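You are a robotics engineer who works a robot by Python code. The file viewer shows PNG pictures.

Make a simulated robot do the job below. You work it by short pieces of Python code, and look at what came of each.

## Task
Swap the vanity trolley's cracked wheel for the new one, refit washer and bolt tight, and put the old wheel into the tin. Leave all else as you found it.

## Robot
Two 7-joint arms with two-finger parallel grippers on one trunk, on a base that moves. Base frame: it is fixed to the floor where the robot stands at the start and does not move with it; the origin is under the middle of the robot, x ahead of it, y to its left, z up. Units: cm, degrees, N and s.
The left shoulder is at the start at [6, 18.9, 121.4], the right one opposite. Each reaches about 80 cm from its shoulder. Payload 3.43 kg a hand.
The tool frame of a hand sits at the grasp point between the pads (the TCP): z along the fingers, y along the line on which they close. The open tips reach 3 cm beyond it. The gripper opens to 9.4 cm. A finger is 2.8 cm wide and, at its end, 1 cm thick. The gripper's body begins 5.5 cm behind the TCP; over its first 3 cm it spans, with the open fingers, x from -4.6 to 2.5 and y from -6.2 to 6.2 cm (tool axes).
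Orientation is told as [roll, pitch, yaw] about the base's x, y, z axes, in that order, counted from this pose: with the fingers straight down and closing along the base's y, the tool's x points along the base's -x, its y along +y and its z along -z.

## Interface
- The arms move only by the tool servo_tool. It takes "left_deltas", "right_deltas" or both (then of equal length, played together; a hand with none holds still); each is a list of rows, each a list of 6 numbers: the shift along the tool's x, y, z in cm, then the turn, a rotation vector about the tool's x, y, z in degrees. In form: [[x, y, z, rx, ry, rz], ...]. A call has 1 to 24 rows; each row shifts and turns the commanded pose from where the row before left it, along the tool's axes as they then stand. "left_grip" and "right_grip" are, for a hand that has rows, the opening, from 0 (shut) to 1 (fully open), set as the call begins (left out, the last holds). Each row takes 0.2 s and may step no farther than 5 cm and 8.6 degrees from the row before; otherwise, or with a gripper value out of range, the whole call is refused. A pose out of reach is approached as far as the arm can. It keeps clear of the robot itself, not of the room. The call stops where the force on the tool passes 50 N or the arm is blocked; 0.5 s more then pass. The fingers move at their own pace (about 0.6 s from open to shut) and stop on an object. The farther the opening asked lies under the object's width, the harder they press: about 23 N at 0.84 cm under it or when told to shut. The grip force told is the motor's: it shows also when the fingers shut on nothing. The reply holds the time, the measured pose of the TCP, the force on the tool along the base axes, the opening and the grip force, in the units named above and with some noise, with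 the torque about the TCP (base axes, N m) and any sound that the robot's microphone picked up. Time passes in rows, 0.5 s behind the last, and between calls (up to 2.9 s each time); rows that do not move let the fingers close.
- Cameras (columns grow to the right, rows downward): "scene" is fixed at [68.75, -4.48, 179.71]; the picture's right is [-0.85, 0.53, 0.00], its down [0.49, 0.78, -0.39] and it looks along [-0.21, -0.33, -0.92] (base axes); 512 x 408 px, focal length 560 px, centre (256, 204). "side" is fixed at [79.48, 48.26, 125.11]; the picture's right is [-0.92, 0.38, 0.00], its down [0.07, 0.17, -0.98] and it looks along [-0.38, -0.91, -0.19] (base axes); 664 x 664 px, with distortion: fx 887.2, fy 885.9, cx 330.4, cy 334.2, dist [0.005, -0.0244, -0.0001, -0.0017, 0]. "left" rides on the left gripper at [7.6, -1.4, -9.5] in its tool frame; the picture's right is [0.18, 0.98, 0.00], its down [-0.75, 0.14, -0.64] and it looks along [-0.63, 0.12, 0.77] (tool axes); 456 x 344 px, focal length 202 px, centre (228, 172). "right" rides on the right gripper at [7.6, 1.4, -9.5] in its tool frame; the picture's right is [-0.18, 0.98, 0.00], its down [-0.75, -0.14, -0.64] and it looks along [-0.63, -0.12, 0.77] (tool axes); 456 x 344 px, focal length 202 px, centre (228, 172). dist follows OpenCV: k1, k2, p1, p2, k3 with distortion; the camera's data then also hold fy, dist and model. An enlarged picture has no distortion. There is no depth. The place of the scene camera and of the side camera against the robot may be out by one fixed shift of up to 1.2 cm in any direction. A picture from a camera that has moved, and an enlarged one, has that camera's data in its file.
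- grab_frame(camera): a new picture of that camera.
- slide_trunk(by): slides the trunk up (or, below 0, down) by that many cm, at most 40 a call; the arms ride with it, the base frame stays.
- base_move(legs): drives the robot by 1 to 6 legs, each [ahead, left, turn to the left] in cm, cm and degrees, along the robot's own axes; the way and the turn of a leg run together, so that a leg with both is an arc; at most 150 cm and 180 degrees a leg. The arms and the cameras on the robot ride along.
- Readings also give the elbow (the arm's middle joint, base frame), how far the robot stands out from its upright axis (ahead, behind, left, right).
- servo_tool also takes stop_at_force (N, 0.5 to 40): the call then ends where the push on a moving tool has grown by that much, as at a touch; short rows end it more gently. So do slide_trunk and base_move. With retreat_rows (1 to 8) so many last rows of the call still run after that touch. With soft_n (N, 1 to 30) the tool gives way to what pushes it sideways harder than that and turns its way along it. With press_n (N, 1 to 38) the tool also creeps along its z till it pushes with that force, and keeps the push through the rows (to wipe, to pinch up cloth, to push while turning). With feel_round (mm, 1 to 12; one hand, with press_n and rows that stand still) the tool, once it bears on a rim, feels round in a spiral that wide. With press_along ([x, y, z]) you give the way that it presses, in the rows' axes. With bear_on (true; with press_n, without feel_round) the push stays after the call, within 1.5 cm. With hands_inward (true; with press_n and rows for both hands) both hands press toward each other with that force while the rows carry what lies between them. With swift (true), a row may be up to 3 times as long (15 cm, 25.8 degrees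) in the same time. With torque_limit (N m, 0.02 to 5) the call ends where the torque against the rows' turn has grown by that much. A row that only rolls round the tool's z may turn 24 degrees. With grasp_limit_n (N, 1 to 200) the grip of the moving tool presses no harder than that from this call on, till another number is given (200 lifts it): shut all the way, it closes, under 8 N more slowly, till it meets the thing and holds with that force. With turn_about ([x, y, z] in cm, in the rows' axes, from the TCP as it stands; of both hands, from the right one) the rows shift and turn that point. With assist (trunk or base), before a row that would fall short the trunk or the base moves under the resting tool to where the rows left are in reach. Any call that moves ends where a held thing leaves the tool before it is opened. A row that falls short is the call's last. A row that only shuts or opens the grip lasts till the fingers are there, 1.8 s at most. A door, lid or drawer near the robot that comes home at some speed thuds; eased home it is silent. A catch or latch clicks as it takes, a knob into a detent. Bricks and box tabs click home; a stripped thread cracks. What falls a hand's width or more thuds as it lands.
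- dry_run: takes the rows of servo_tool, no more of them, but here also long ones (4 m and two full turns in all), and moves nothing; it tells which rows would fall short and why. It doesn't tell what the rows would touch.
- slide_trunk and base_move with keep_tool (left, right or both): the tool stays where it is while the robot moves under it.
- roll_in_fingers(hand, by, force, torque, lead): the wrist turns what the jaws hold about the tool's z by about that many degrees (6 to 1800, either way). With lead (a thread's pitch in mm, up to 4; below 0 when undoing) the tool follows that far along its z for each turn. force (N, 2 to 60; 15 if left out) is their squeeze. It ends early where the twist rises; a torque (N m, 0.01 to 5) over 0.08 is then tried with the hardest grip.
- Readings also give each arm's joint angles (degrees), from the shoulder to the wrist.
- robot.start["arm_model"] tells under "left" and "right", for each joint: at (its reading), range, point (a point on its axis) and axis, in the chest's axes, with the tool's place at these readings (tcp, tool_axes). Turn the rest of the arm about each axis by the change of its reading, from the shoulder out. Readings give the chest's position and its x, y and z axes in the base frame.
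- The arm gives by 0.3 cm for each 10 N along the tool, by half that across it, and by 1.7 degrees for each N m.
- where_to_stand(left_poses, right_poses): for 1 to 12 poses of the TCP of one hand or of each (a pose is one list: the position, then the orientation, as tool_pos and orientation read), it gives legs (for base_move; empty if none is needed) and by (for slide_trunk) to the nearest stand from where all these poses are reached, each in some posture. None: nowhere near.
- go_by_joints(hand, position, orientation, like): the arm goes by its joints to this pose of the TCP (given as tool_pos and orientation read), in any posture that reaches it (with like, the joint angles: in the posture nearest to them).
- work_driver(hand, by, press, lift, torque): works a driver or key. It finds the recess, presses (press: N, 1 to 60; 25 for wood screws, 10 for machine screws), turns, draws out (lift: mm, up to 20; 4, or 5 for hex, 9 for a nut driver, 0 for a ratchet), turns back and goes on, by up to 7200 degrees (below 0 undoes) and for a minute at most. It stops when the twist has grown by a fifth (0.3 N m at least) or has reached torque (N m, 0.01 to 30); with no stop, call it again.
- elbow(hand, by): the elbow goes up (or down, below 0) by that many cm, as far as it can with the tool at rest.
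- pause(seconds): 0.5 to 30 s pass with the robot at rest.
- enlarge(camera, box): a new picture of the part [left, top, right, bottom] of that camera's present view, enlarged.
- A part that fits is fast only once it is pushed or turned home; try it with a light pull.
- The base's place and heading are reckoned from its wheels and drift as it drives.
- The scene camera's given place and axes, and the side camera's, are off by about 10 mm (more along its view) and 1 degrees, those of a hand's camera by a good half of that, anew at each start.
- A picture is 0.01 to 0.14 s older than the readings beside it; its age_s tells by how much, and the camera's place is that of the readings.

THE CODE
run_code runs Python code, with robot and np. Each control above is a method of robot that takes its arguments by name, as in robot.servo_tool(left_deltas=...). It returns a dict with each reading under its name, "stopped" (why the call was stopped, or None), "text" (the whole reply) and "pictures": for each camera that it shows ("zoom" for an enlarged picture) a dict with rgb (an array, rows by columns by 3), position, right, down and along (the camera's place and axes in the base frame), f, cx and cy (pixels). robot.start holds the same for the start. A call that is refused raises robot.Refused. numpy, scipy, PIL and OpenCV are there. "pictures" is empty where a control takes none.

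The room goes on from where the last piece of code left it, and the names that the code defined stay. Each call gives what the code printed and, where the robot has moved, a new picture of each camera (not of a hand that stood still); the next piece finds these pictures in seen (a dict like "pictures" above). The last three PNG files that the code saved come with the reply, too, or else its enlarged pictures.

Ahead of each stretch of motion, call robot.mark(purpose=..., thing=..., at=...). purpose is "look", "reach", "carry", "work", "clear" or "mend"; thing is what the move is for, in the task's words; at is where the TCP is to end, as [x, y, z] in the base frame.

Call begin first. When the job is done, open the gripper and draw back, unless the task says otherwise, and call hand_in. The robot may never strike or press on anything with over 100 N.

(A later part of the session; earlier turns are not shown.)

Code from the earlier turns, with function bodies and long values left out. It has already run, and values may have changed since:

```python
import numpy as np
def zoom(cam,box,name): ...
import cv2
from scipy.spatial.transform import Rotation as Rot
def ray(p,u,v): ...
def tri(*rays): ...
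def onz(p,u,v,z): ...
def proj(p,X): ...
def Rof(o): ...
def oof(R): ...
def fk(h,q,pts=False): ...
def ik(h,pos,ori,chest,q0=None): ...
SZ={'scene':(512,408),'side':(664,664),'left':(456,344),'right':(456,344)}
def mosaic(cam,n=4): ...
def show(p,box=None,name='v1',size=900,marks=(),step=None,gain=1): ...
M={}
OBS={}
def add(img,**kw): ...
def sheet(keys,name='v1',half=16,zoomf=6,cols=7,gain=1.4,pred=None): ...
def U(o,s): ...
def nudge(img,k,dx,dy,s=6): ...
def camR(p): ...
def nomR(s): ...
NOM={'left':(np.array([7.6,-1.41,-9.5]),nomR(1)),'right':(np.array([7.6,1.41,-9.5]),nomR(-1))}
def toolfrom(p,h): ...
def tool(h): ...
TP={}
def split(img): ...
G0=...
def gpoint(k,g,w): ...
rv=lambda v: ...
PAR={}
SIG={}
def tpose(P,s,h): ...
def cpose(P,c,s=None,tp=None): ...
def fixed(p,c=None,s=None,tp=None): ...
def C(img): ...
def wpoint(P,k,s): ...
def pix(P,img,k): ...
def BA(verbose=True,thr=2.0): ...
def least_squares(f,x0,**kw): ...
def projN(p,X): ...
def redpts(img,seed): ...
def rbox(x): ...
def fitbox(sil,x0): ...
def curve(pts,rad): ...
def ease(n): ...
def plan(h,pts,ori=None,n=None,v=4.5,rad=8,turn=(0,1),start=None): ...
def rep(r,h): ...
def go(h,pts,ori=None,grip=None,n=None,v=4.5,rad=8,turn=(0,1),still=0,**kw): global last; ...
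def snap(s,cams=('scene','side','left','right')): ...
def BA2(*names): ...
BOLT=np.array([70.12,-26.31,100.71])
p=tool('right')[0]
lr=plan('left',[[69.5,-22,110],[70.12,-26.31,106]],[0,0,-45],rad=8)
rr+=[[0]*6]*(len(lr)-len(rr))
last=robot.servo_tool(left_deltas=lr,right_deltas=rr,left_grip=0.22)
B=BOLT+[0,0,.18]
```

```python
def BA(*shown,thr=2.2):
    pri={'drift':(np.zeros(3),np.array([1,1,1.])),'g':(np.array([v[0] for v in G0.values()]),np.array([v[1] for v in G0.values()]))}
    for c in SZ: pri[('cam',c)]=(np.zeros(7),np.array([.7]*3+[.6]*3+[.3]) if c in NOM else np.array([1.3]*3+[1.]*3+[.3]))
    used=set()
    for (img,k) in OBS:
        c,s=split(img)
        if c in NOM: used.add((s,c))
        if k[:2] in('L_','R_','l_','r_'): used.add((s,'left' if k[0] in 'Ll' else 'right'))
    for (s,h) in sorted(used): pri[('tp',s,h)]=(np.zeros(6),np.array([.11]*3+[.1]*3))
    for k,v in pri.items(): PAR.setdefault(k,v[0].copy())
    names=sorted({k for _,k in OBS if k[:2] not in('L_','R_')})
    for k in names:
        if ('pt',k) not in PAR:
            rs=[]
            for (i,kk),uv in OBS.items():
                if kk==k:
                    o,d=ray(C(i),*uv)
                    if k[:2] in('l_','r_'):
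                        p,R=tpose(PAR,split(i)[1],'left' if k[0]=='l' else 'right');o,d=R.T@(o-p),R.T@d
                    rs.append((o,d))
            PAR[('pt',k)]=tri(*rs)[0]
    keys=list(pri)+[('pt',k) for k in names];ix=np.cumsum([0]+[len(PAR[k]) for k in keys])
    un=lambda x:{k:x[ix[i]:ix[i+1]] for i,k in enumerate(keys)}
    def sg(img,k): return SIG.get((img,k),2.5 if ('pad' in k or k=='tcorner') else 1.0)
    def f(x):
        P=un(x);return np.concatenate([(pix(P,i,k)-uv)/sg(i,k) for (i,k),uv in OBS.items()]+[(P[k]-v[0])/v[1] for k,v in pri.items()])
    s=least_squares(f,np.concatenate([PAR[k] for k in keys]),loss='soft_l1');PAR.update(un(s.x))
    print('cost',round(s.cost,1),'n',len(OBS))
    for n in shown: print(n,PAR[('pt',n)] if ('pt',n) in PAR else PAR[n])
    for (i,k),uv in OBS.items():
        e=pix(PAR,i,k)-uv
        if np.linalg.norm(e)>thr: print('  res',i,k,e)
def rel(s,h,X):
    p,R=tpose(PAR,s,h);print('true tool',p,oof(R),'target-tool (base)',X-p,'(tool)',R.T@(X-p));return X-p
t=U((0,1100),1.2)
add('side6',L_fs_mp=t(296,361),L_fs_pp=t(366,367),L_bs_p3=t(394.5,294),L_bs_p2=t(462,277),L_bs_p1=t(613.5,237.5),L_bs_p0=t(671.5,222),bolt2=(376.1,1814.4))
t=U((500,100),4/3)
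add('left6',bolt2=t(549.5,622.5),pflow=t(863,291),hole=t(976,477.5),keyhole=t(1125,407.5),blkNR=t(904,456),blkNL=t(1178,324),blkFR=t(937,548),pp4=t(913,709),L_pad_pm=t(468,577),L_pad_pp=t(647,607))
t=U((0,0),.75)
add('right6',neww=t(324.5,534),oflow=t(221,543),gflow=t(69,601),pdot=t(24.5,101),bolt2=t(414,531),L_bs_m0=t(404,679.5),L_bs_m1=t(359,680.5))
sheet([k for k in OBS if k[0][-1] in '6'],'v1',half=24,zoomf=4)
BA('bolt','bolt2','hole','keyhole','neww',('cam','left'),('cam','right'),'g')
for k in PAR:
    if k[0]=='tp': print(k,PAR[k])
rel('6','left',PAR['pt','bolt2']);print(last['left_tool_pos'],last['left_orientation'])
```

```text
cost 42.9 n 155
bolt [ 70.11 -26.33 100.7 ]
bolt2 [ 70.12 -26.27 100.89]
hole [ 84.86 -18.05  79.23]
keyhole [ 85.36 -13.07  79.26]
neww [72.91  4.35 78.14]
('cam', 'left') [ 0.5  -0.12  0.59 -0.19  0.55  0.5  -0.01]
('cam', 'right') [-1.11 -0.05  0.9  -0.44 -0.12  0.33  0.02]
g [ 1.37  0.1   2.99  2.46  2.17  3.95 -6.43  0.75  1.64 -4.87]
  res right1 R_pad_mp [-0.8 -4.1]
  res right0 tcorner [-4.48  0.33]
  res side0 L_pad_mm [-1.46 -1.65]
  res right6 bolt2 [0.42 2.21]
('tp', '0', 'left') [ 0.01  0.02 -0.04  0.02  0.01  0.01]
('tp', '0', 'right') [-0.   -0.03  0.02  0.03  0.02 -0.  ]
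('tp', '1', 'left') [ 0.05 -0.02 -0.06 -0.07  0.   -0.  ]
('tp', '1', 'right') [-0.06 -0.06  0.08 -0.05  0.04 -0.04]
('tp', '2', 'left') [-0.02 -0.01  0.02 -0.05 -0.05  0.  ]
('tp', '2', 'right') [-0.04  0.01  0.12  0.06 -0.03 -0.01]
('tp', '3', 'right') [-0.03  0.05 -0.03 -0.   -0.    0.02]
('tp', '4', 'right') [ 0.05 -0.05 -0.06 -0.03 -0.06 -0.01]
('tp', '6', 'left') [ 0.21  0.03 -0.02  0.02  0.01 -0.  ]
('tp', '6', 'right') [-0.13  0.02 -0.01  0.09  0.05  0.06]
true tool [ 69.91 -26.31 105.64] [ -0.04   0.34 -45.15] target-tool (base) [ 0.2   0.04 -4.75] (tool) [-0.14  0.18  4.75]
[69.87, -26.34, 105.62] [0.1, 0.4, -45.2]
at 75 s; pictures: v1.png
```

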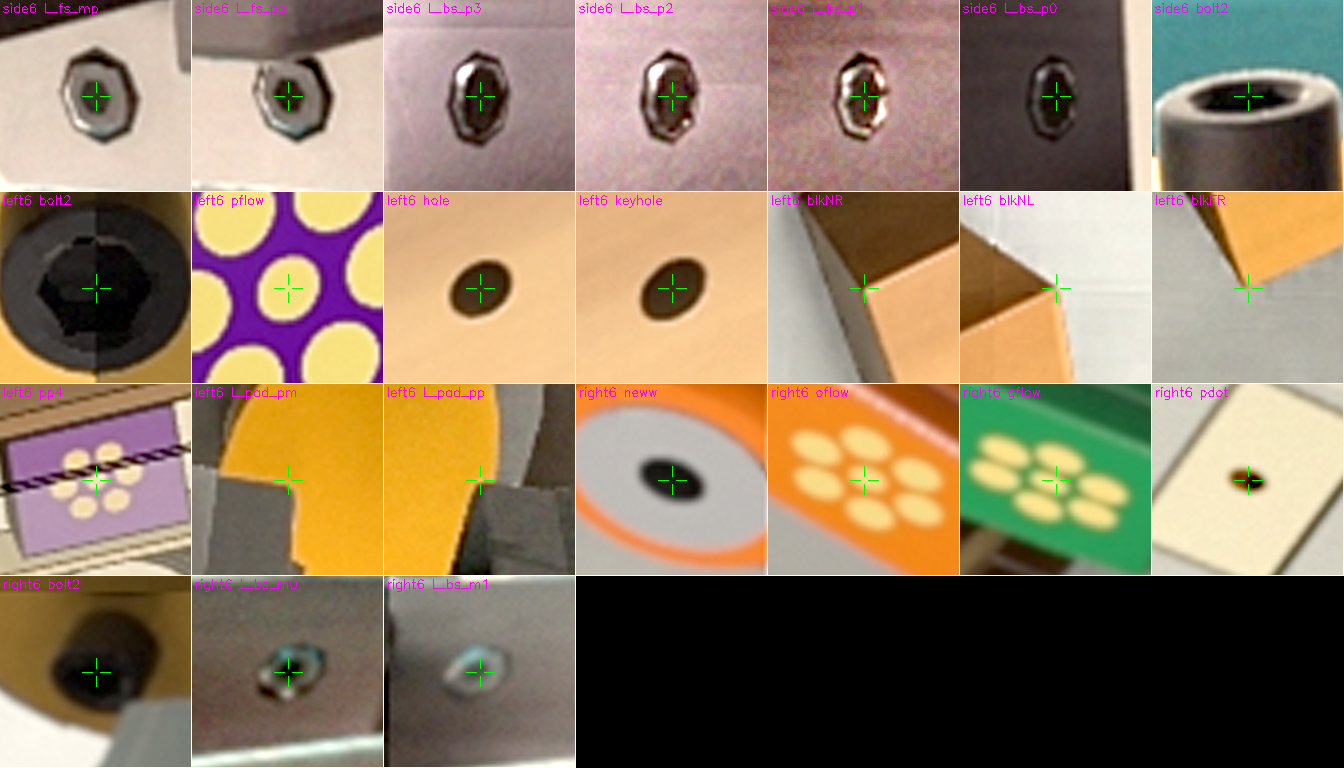

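```python
EST={h:tpose(PAR,'6',h) for h in NOM}
def mv(h,pts,ori=None,grip=None,n=None,v=4.5,rad=8,turn=(0,1),still=0,**kw):
    global last
    rows=plan(h,pts,ori,n,v,rad,turn,start=EST[h])+[[0]*6]*still
    if grip is not None: kw[h+'_grip']=grip
    last=robot.servo_tool(**{h+'_deltas':rows},**kw);rep(last,h)
    EST[h]=(np.array(pts[-1],float),EST[h][1] if ori is None else (Rof(ori) if np.ndim(ori)==1 else ori))
    if last['stopped'] or 'press_n' in kw: EST[h]=meas(h)
    return last
def meas(h):
    p,R=tool(h);return (p+np.array(last[h+'_tool_pos']))/2,Rot.from_matrix([R,Rof(last[h+'_orientation'])]).mean().as_matrix()
def rep(r,h):
    p,R=tool(h)
    print(h,'t',r['time'],'cam',p,oof(R),'read',r[h+'_tool_pos'],r[h+'_orientation'],'F',r[h+'_contact_force'],'T',r[h+'_torque'],'w',r[h+'_gripper_width'],'g',r[h+'_grip_force'],'stopped',r['stopped'])
    ex={k:v for k,v in r.items() if k not in robot.start and k!='text' and 'joints allow' not in k}
    if ex: print('   ',ex)
AX=np.array([70.115,-26.3])
mv('left',[[*AX,103.27]],[0,0,-45],v=1.5)
snap('7',('side','left'))
TP['7','left']=EST['left']
show(M['left7'],[700,450,1100,850],name='v1',size=1000,gain=1.5,marks=[proj(C('left7'),[*AX,100.89])])
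show(M['side7'],[100,1350,700,2050],name='v3',size=1200,gain=1.3,marks=[pix(PAR,'side7',k) for k in ('L_fs_mp','L_fs_pp','L_bs_p0','L_bs_p1','L_bs_p2','L_bs_p3','L_pad_pm','L_pad_pp')])
```

```text
left t 76.0 cam [ 70.09 -26.29 103.44] [  0.22   0.01 -45.14] read [69.99, -26.35, 103.52] [0.2, 0.1, -45.2] F [-0.2, 0.0, 0.2] T [0.0, -0.03, 0.02] w 2.08 g 0.0 stopped None
v1 origin 700 450 scale 2.5
v3 origin 100 1350 scale 1.7143
at 76 s; pictures: scene, left, side, v1.png, v3.png
```

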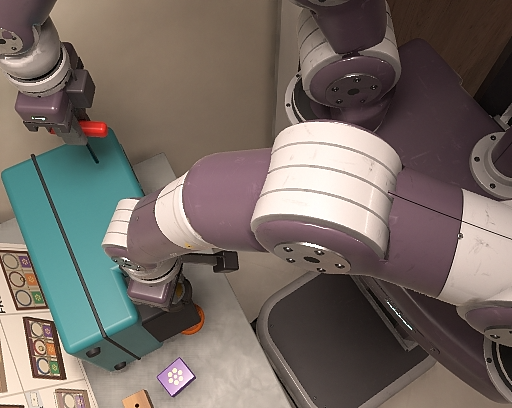

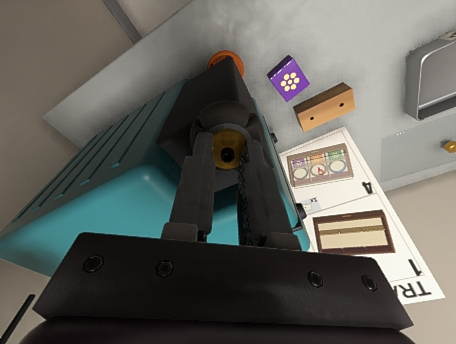

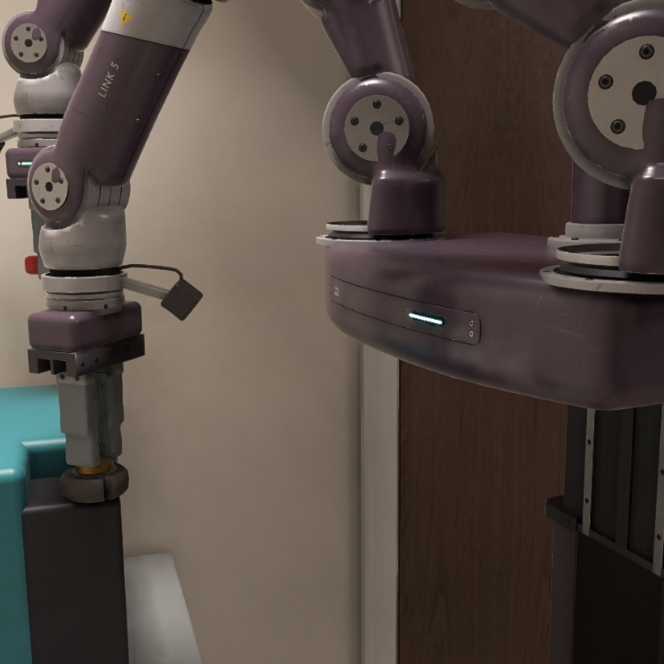

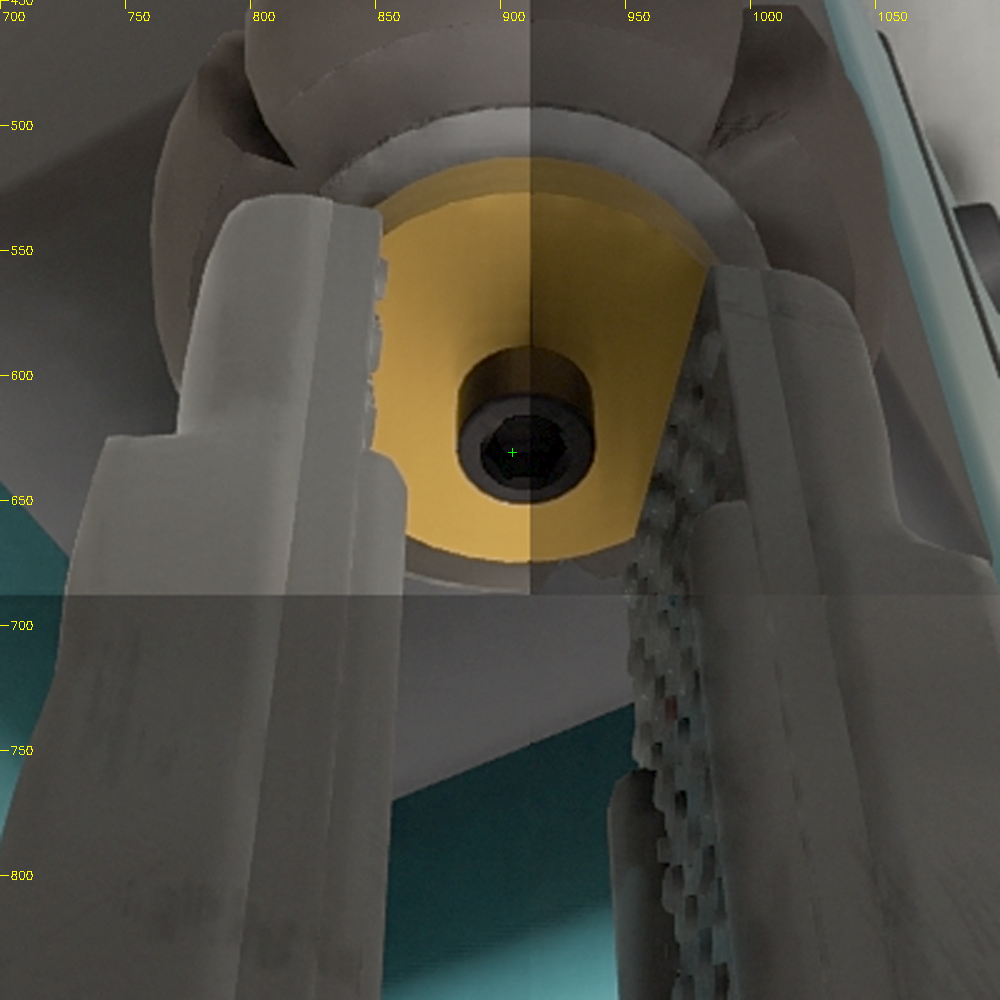

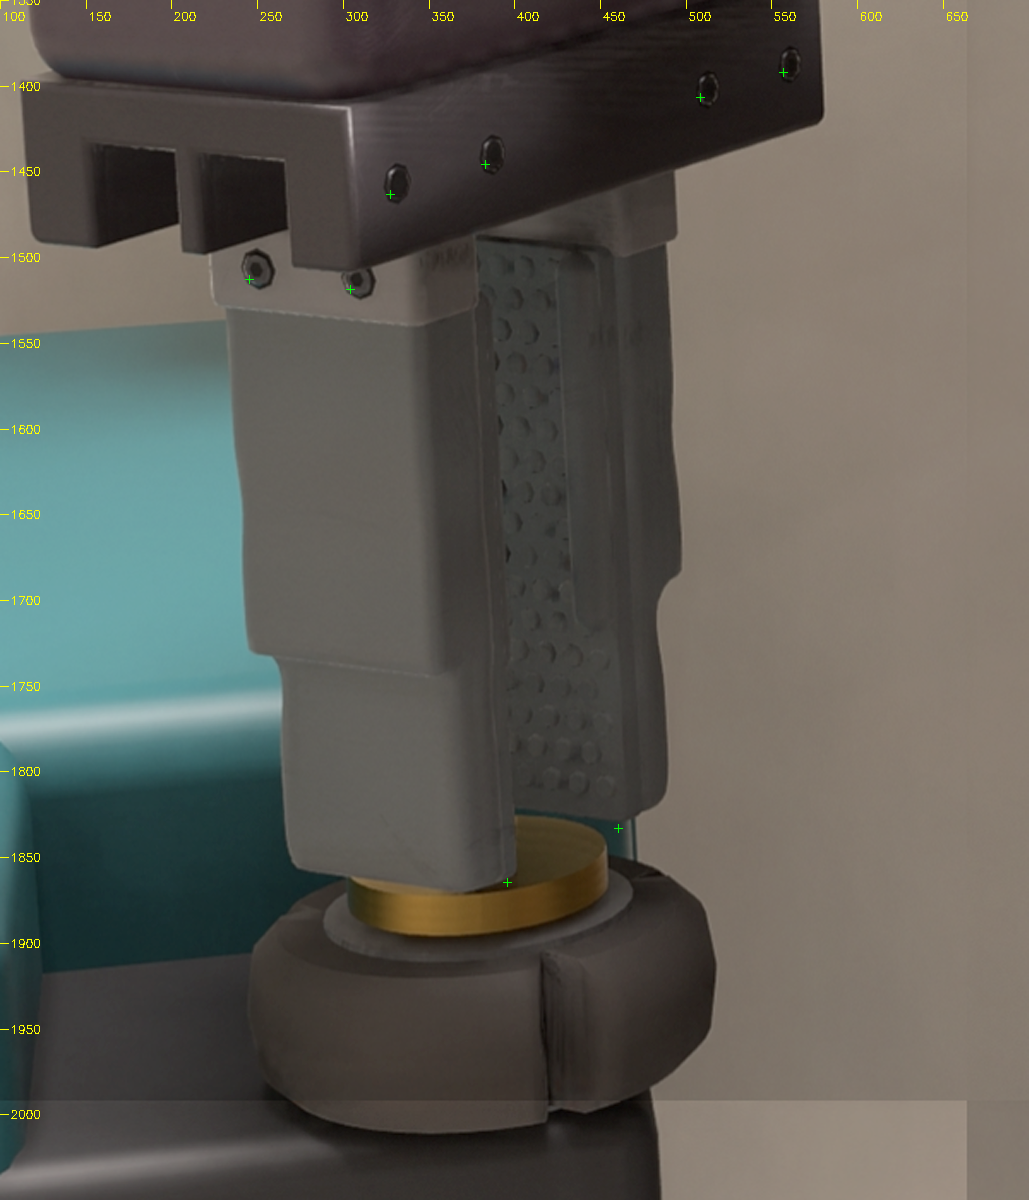

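```python
EST['left']=(np.array([70.025,-26.33,103.39]),Rof([0.15,0.05,-45.1]))
robot.mark(purpose='work',thing='bolt',at=[70.12,-26.3,103.8])
mv('left',[[*AX,103.29]],[0,0,-45],n=1)
last=robot.roll_in_fingers(hand='left',by=-1800,force=15,lead=-1);print(last['text'])
z1=zoom('side',[20,330,200,520],'z1');z2=zoom('left',[175,110,285,200],'z2')
```

```text
left t 76.5 cam [ 70.02 -26.42 103.39] [  0.23   0.02 -45.12] read [70.25, -26.18, 103.44] [0.2, 0.1, -45.2] F [-0.2, 0.5, 0.4] T [0.0, -0.02, 0.03] w 2.08 g 0.1 stopped None
time: 118.8
left_tool_pos: [70.1, -26.3, 104.01]
left_orientation: [0.0, -0.6, 106.7]
left_contact_force: [-0.5, 1.1, -0.2]
left_torque: [-0.03, 0.0, 0.01]
left_gripper_width: 0.88
left_grip_force: 14.1
left_joint angles: [-48.3, 39.2, 27.4, 77.0, -0.5, 36.7, 154.9]
left_elbow: [57.58, -12.5, 144.23]
right_tool_pos: [70.03, -47.62, 117.2]
right_orientation: [0.3, -0.1, 143.7]
right_contact_force: [0.6, 0.3, -0.1]
right_torque: [0.0, -0.02, 0.01]
right_gripper_width: 1.58
right_grip_force: 22.7
right_joint angles: [29.4, 14.5, 13.5, 113.4, -0.6, 38.7, -172.2]
right_elbow: [52.94, -37.93, 156.56]
trunk travel left (down, up): [-86.2, 12.8]
robot x, y, heading: [33.92, -12.04, 0.4]
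stands out: [43.6, 24.5, 28.0, 44.2]
chest position: [34.28, -12.18, 128.88]
chest axes: [[1.0, 0.0068, -0.0013], [-0.0068, 1.0, 0.0015], [0.0013, -0.0015, 1.0]]
fingers rolled: -1230.0
strokes: 8
stopped: it has come off its thread and is still held
at 119 s; pictures: scene, left, side, z1.png, z2.png
```

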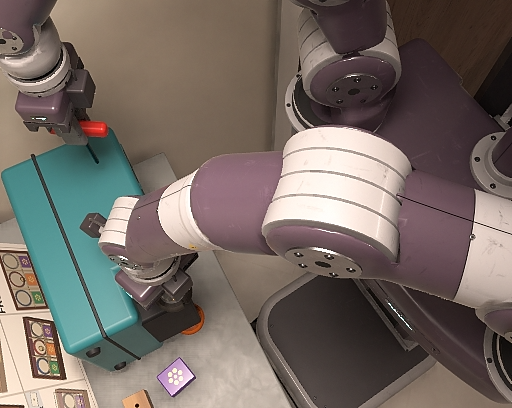

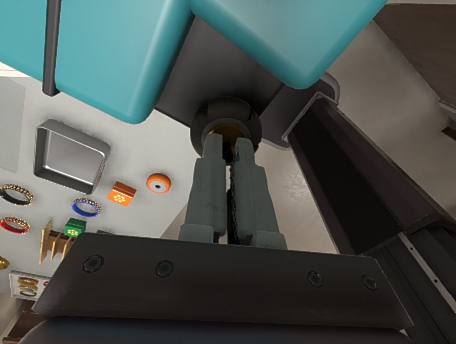

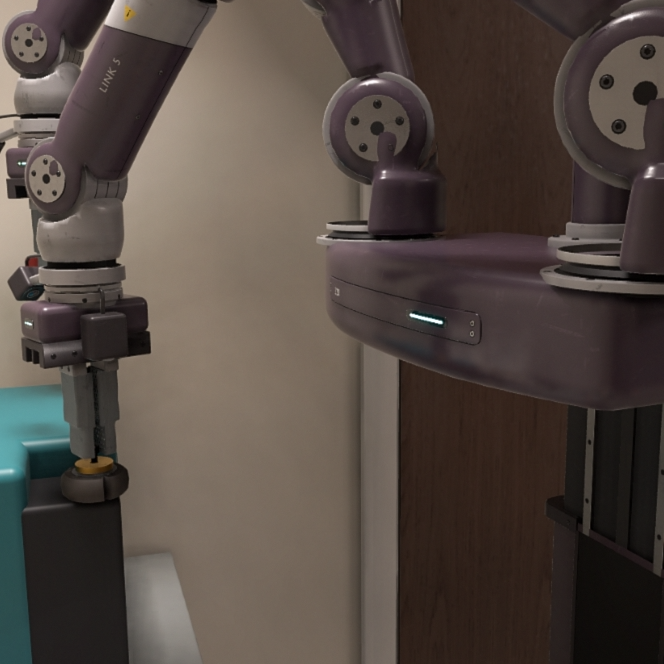

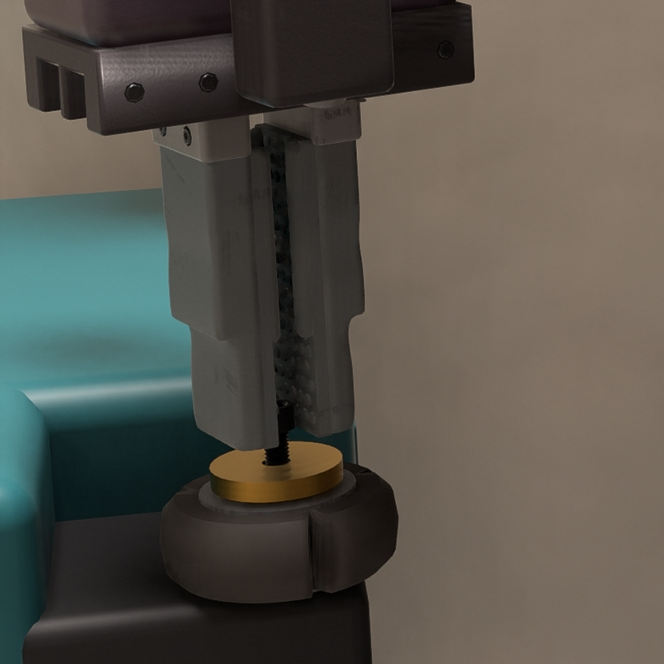

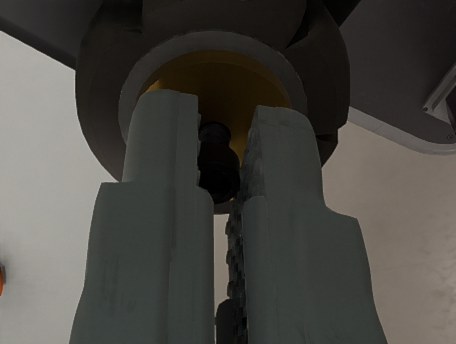

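```python
EST['left']=meas('left');p,R=EST['left'];print(p,oof(R))
robot.mark(purpose='carry',thing='bolt',at=[84.86,-18.05,82.8])
mv('left',[p+[0,0,3.6]],v=1.2)
snap('8',('side','left','right'))
TP['8','left']=meas('left')
show(M['left8'],[700,400,1100,800],name='v1',size=1000,gain=2)
show(M['side8'],[50,1150,700,2050],name='v3',size=1350,gain=1.5,marks=[pix(PAR,'side8',k) for k in ('L_bs_m0','L_bs_m1','L_bs_m3','L_pad_mm','L_pad_mp')])
z1=zoom('side',[55,405,135,485],'z1')
```

```text
[ 70.11 -26.32 104.03] [ -0.04  -0.53 106.72]
left t 120.3 cam [ 70.09 -26.32 107.81] [ -0.08  -0.43 106.77] read [70.07, -26.3, 107.82] [0.0, -0.6, 106.7] F [-0.1, -0.2, 0.5] T [-0.01, 0.02, 0.01] w 0.88 g 14.8 stopped None
v1 origin 700 400 scale 2.5
v3 origin 50 1150 scale 1.5
at 120 s; pictures: scene, left, side, v1.png, v3.png, z1.png
```

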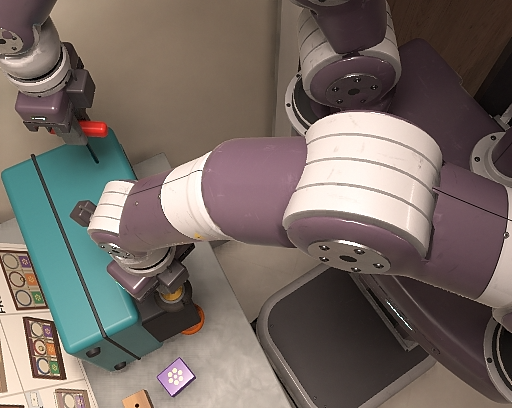

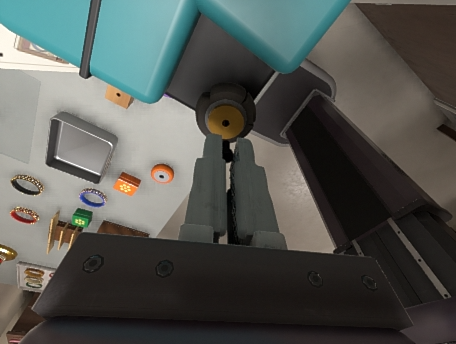

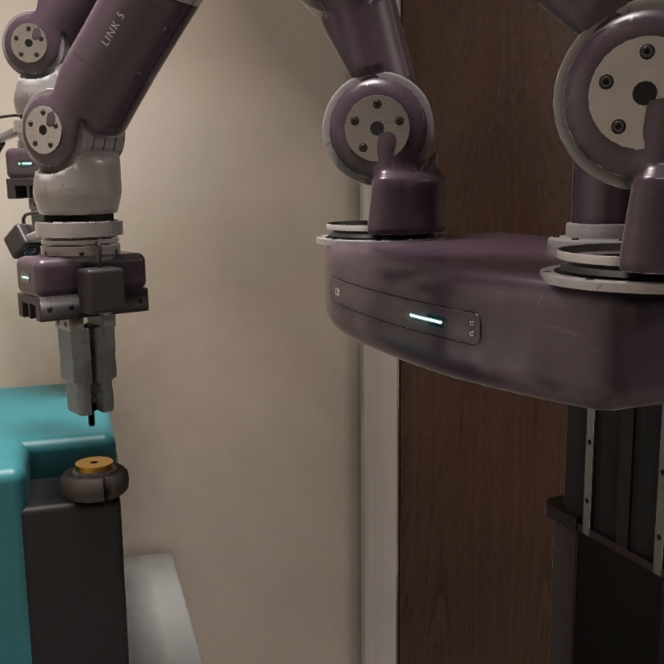

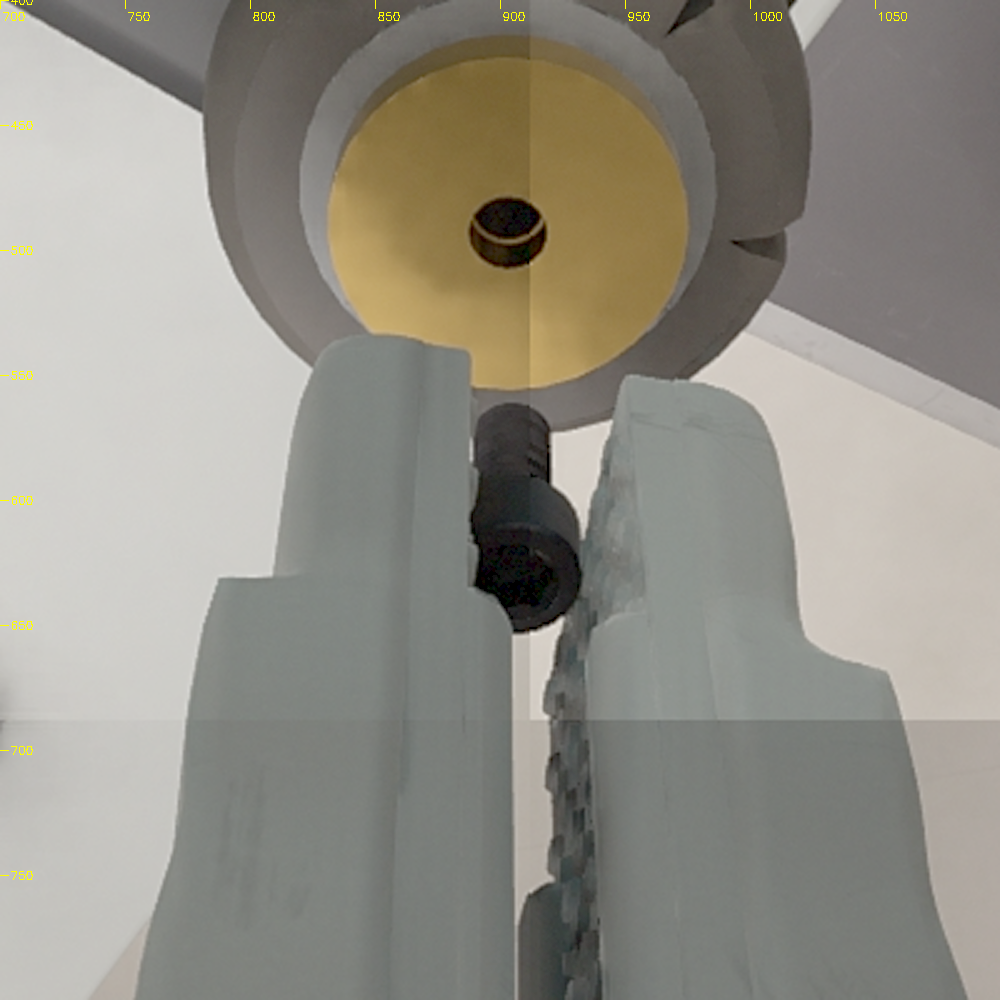

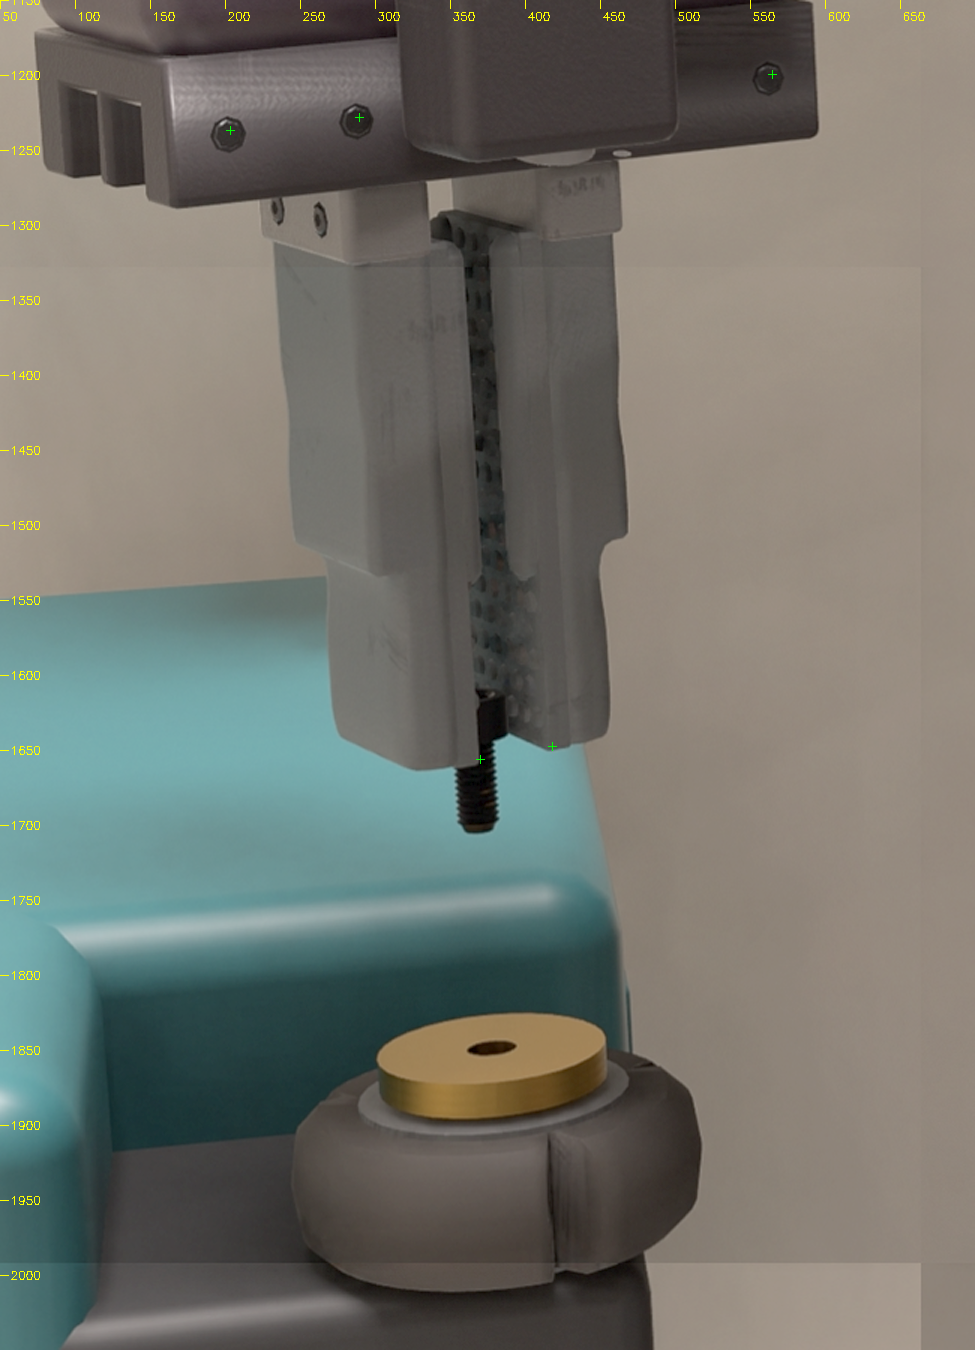

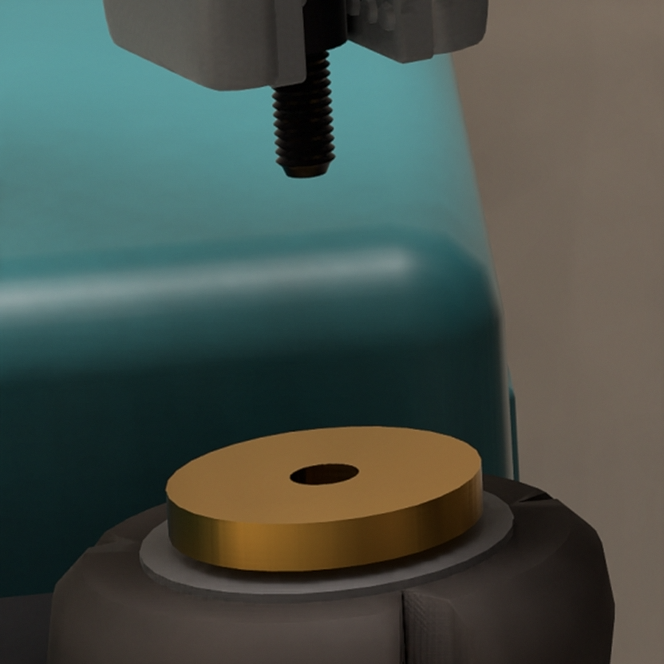

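```python
t=U((50,1150),1.5)
add('side8',L_bs_m0=t(228,134),L_bs_m1=t(356.5,121),L_bs_m3=t(769,78),l_btip=t(478,829),l_bhead=t(470.5,694),wash=t(492,1047.5))
t=U((700,400),2.5)
add('left8',l_btip=t(512.5,429),l_bhead=t(519.5,579),wash=t(508,232.5),neww=(162.5*4,173.7*4),oflow=(125.7*4,186.3*4),gflow=(81.3*4,220*4))
SIG['left8','l_btip']=2;SIG['side8','l_bhead']=2
def blob(img,k,r,dark):
    im=M[img]['rgb'].astype(float).mean(2);u,v=OBS[img,k];x0,y0=int(u-r),int(v-r);w=im[y0:y0+2*r,x0:x0+2*r]
    th=(np.percentile(w,2)+np.percentile(w,98))/2;m=(w<th) if dark else (w>th)
    n,lab,st,cen=cv2.connectedComponentsWithStats(m.astype(np.uint8),connectivity=4)
    i=1+np.argmin(np.linalg.norm(cen[1:]-[r,r],axis=1)+1000*(st[1:,4]<6));OBS[img,k]=cen[i]+[x0+.5,y0+.5]
blob('left8','neww',18,True);blob('left8','oflow',14,False);blob('left8','gflow',12,False)
sheet([k for k in OBS if k[0][-1] in '8'],'v1',half=32,zoomf=3)
BA('l_btip','l_bhead','wash','hole','keyhole','neww','bolt')
EST['left']=tpose(PAR,'8','left');print(EST['left'][0],oof(EST['left'][1]))
```

```text
cost 55.9 n 167
l_btip [-0.01 -0.    4.33]
l_bhead [0.03 0.04 2.34]
wash [ 70.11 -26.18 100.18]
hole [ 84.86 -18.06  79.23]
keyhole [ 85.37 -13.08  79.25]
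neww [72.9   4.34 78.21]
bolt [ 70.1  -26.34 100.71]
  res right1 R_pad_mp [-0.58 -4.05]
  res right0 tcorner [-4.53  0.51]
  res side0 L_pad_pm [ 0.67 -2.23]
  res right6 bolt2 [0.44 2.51]
  res left8 neww [-0.06 -2.99]
  res left8 oflow [1.51 4.22]
[ 70.12 -26.29 107.78] [ -0.1   -0.63 106.82]
at 120 s; pictures: v1.png
```

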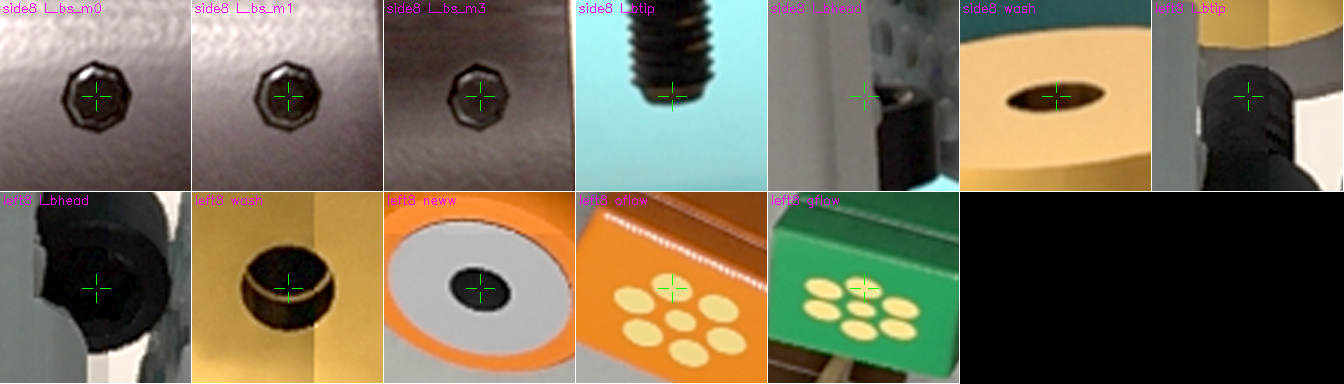

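```python
nudge('left8','oflow',8,32,3);nudge('left8','gflow',-2,21,3)
BA('l_btip','l_bhead','wash','hole','keyhole','neww','bolt')
EST['left']=tpose(PAR,'8','left')
print('foot',tri(ray(C('scene0'),*U((0,900),1.5)(567,782)),ray(C('left1'),*U((300,0),1.1667)(172,412))))
H=PAR['pt','hole']
pts=[[83,-16,106],[H[0],H[1]+1,94],[H[0],H[1],H[2]+4.33+0.8]]
rows=plan('left',pts,[0,0,-5.6],turn=(0,.8),start=EST['left']);print(len(rows),robot.dry_run(left_deltas=rows)['text'])
mv('left',pts,[0,0,-5.6],turn=(0,.8))
snap('9',('left',));TP['9','left']=meas('left')
show(M['left9'],[550,100,1400,800],name='v1',size=1275,gain=1.5,marks=[pix(PAR,'left9',k) for k in ('hole','keyhole','l_btip','l_bhead','blkNL','blkNR','blkFL','pflow')])
```

```text
cost 43.6 n 167
l_btip [-0.01  0.    4.34]
l_bhead [0.03 0.04 2.35]
wash [ 70.1  -26.24 100.15]
hole [ 84.84 -18.04  79.24]
keyhole [ 85.34 -13.06  79.26]
neww [72.89  4.35 78.16]
bolt [ 70.1  -26.32 100.71]
  res right1 R_pad_mp [-0.79 -4.03]
  res right0 tcorner [-4.43  0.31]
  res right6 bolt2 [0.48 2.24]
foot (array([ 84.18, -25.02,  96.47]), [0.1288068344472271, 0.12880683444721228])
20 every row is in reach
left t 124.7 cam [ 84.72 -17.88  84.57] [-0.14 -0.04 -5.53] read [84.83, -18.08, 84.45] [0.0, 0.0, -5.5] F [-0.5, 0.0, -0.5] T [0.0, 0.01, -0.03] w 0.88 g 14.5 stopped None
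v1 origin 550 100 scale 1.5
at 125 s; pictures: scene, left, side, v1.png
```

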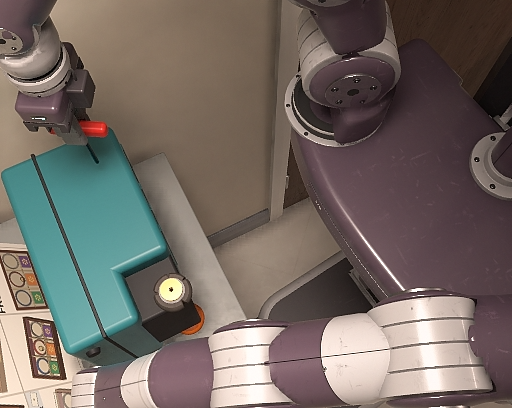

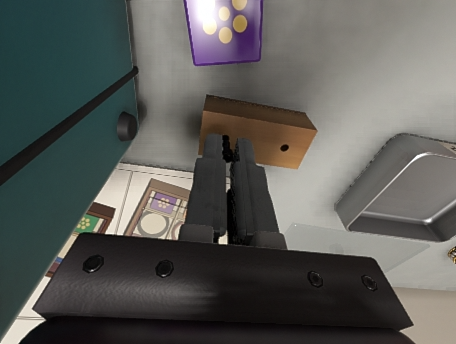

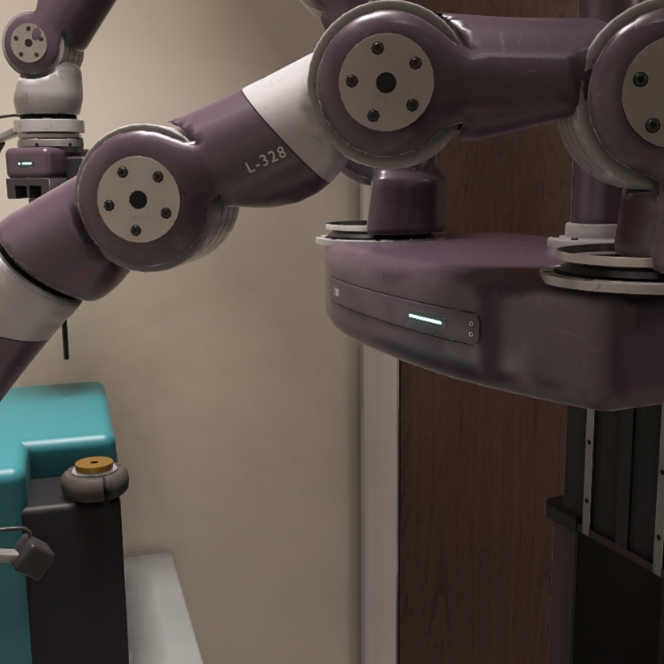

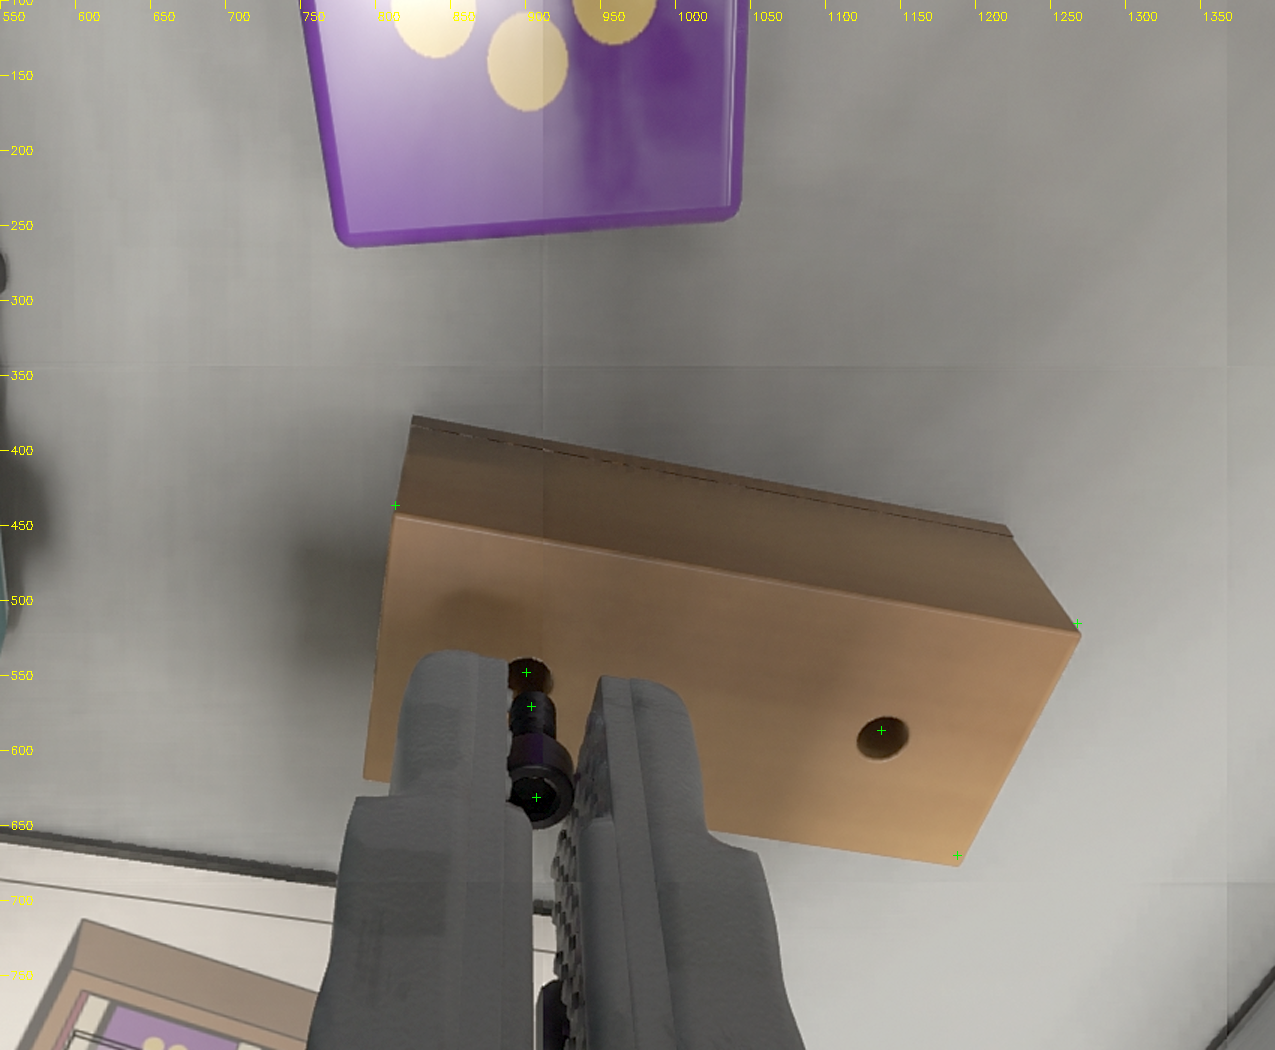

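```python
t=U((550,100),1.5)
add('left9',hole=t(526.5,679.5),keyhole=t(883,738),blkNR=t(395,514),blkNL=t(1082,634),blkFL=t(959,867),blkFR=t(363,778),pflow=(897,53))
blob('left9','pflow',32,False)
sheet([k for k in OBS if k[0][-1] in '9'],'v1',half=32,zoomf=3)
BA('hole','keyhole','l_btip')
EST['left']=tpose(PAR,'9','left');rel('9','left',PAR['pt','hole'])
```

```text
cost 54.2 n 174
hole [ 84.83 -18.03  79.27]
keyhole [ 85.31 -13.07  79.35]
l_btip [-0.01  0.    4.34]
  res right1 R_pad_mp [-0.87 -4.05]
  res right0 tcorner [-4.22  0.42]
  res right6 bolt2 [0.47 2.4 ]
  res left9 pflow [3.08 0.1 ]
true tool [ 84.74 -17.95  84.39] [-0.12 -0.02 -5.59] target-tool (base) [ 0.09 -0.08 -5.12] (tool) [-0.1  -0.06  5.12]
at 125 s; pictures: v1.png
```

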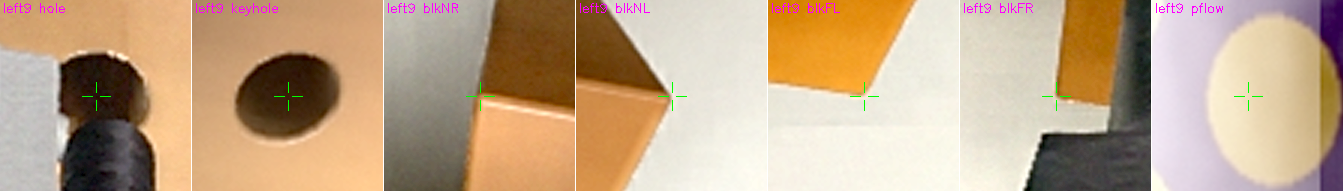

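```python
nudge('left9','pflow',24,2,3);BA('hole','keyhole')
EST['left']=tpose(PAR,'9','left');H=PAR['pt','hole'].copy();rel('9','left',H)
mv('left',[[H[0],H[1],H[2]+4.7],[H[0],H[1],H[2]+3.15]],[0,0,-5.6],v=.45,rad=.2,stop_at_force=3)
z=zoom('left',[190,115,270,175],'z1')
```

```text
cost 46.5 n 174
hole [ 84.84 -18.04  79.25]
keyhole [ 85.32 -13.07  79.32]
  res right1 R_pad_mp [-0.82 -4.07]
  res right0 tcorner [-4.3   0.43]
  res right6 bolt2 [0.46 2.32]
true tool [ 84.74 -17.97  84.4 ] [-0.11 -0.02 -5.49] target-tool (base) [ 0.1  -0.07 -5.14] (tool) [-0.11 -0.05  5.14]
left t 126.6 cam [ 84.85 -18.01  82.37] [-0.14 -0.14 -5.57] read [85.05, -18.16, 82.47] [-0.1, 0.0, -5.6] F [-2.0, 0.0, 1.0] T [-0.02, 0.1, 0.01] w 0.88 g 14.8 stopped None
at 127 s; pictures: scene, left, side, z1.png
```

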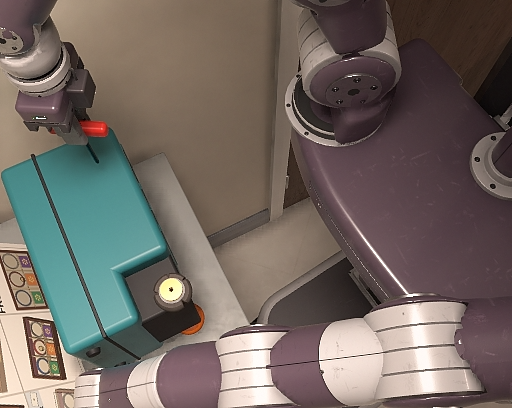

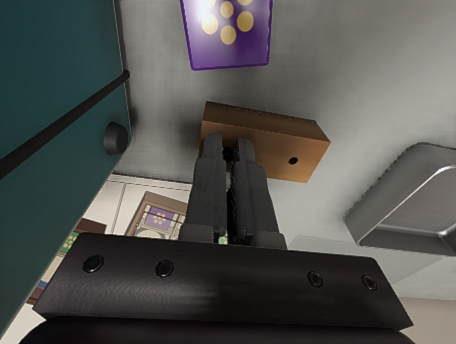

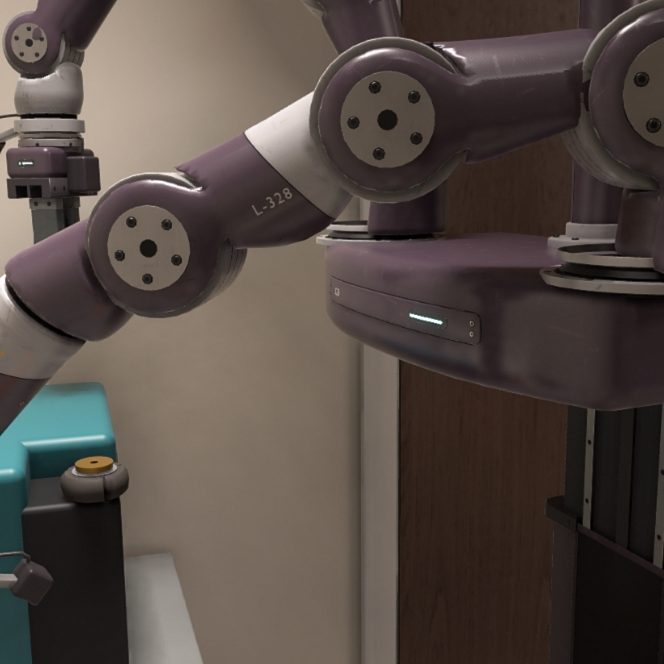

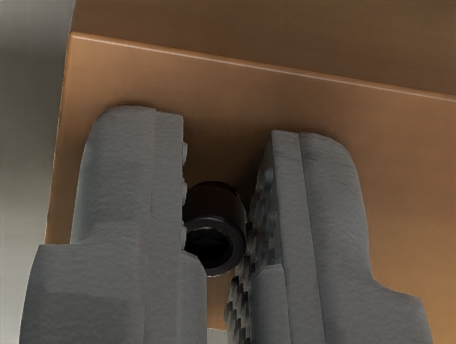

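```python
PARK=EST['left']
robot.mark(purpose='clear',thing='bolt',at=[84.84,-18.04,86])
last=robot.servo_tool(left_deltas=[[0]*6],left_grip=0.25);rep(last,'left')
z=zoom('left',[190,115,270,175],'z1')
W=PAR['pt','wash'].copy();W[:2]=[70.1,-26.28]
robot.mark(purpose='reach',thing='washer',at=[W[0],W[1],102.65])
mv('left',[[84.8,-17.2,95],[80,-17.5,108.5],[W[0],W[1],108.5],[W[0],W[1],105]],[0,0,-5.6],grip=0.48,rad=7)
snap('10',('side','left'));TP['10','left']=meas('left')
show(M['left10'],[650,300,1450,900],name='v1',size=1200,gain=1.5,marks=[pix(PAR,'left10',k) for k in ('wash','keyhole','blkNL','blkNR','blkFL','pflow')])
show(M['side10'],[50,1250,700,2050],name='v3',size=1200,gain=1.5,marks=[pix(PAR,'side10',k) for k in ('L_fs_mp','L_fs_pp','wash')])
```

```text
left t 127.2 cam [ 84.92 -18.15  82.41] [-0.09  0.04 -5.54] read [85.01, -18.14, 82.41] [0.0, 0.1, -5.5] F [0.8, 0.1, 0.4] T [0.01, 0.03, 0.0] w 2.38 g 0.0 stopped None
    {'left_mean force': [-0.5, -0.29, 0.27], 'right_mean force': [0.07, -0.11, -0.38]}
left t 129.9 cam [ 70.04 -26.31 105.06] [-0.03  0.08 -5.41] read [70.02, -26.34, 105.06] [0.1, 0.1, -5.5] F [0.6, 0.5, 0.6] T [-0.03, -0.01, 0.0] w 4.49 g 0.1 stopped None
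v1 origin 650 300 scale 1.5
v3 origin 50 1250 scale 1.5
at 130 s; pictures: scene, left, side, z1.png, v1.png, v3.png
```

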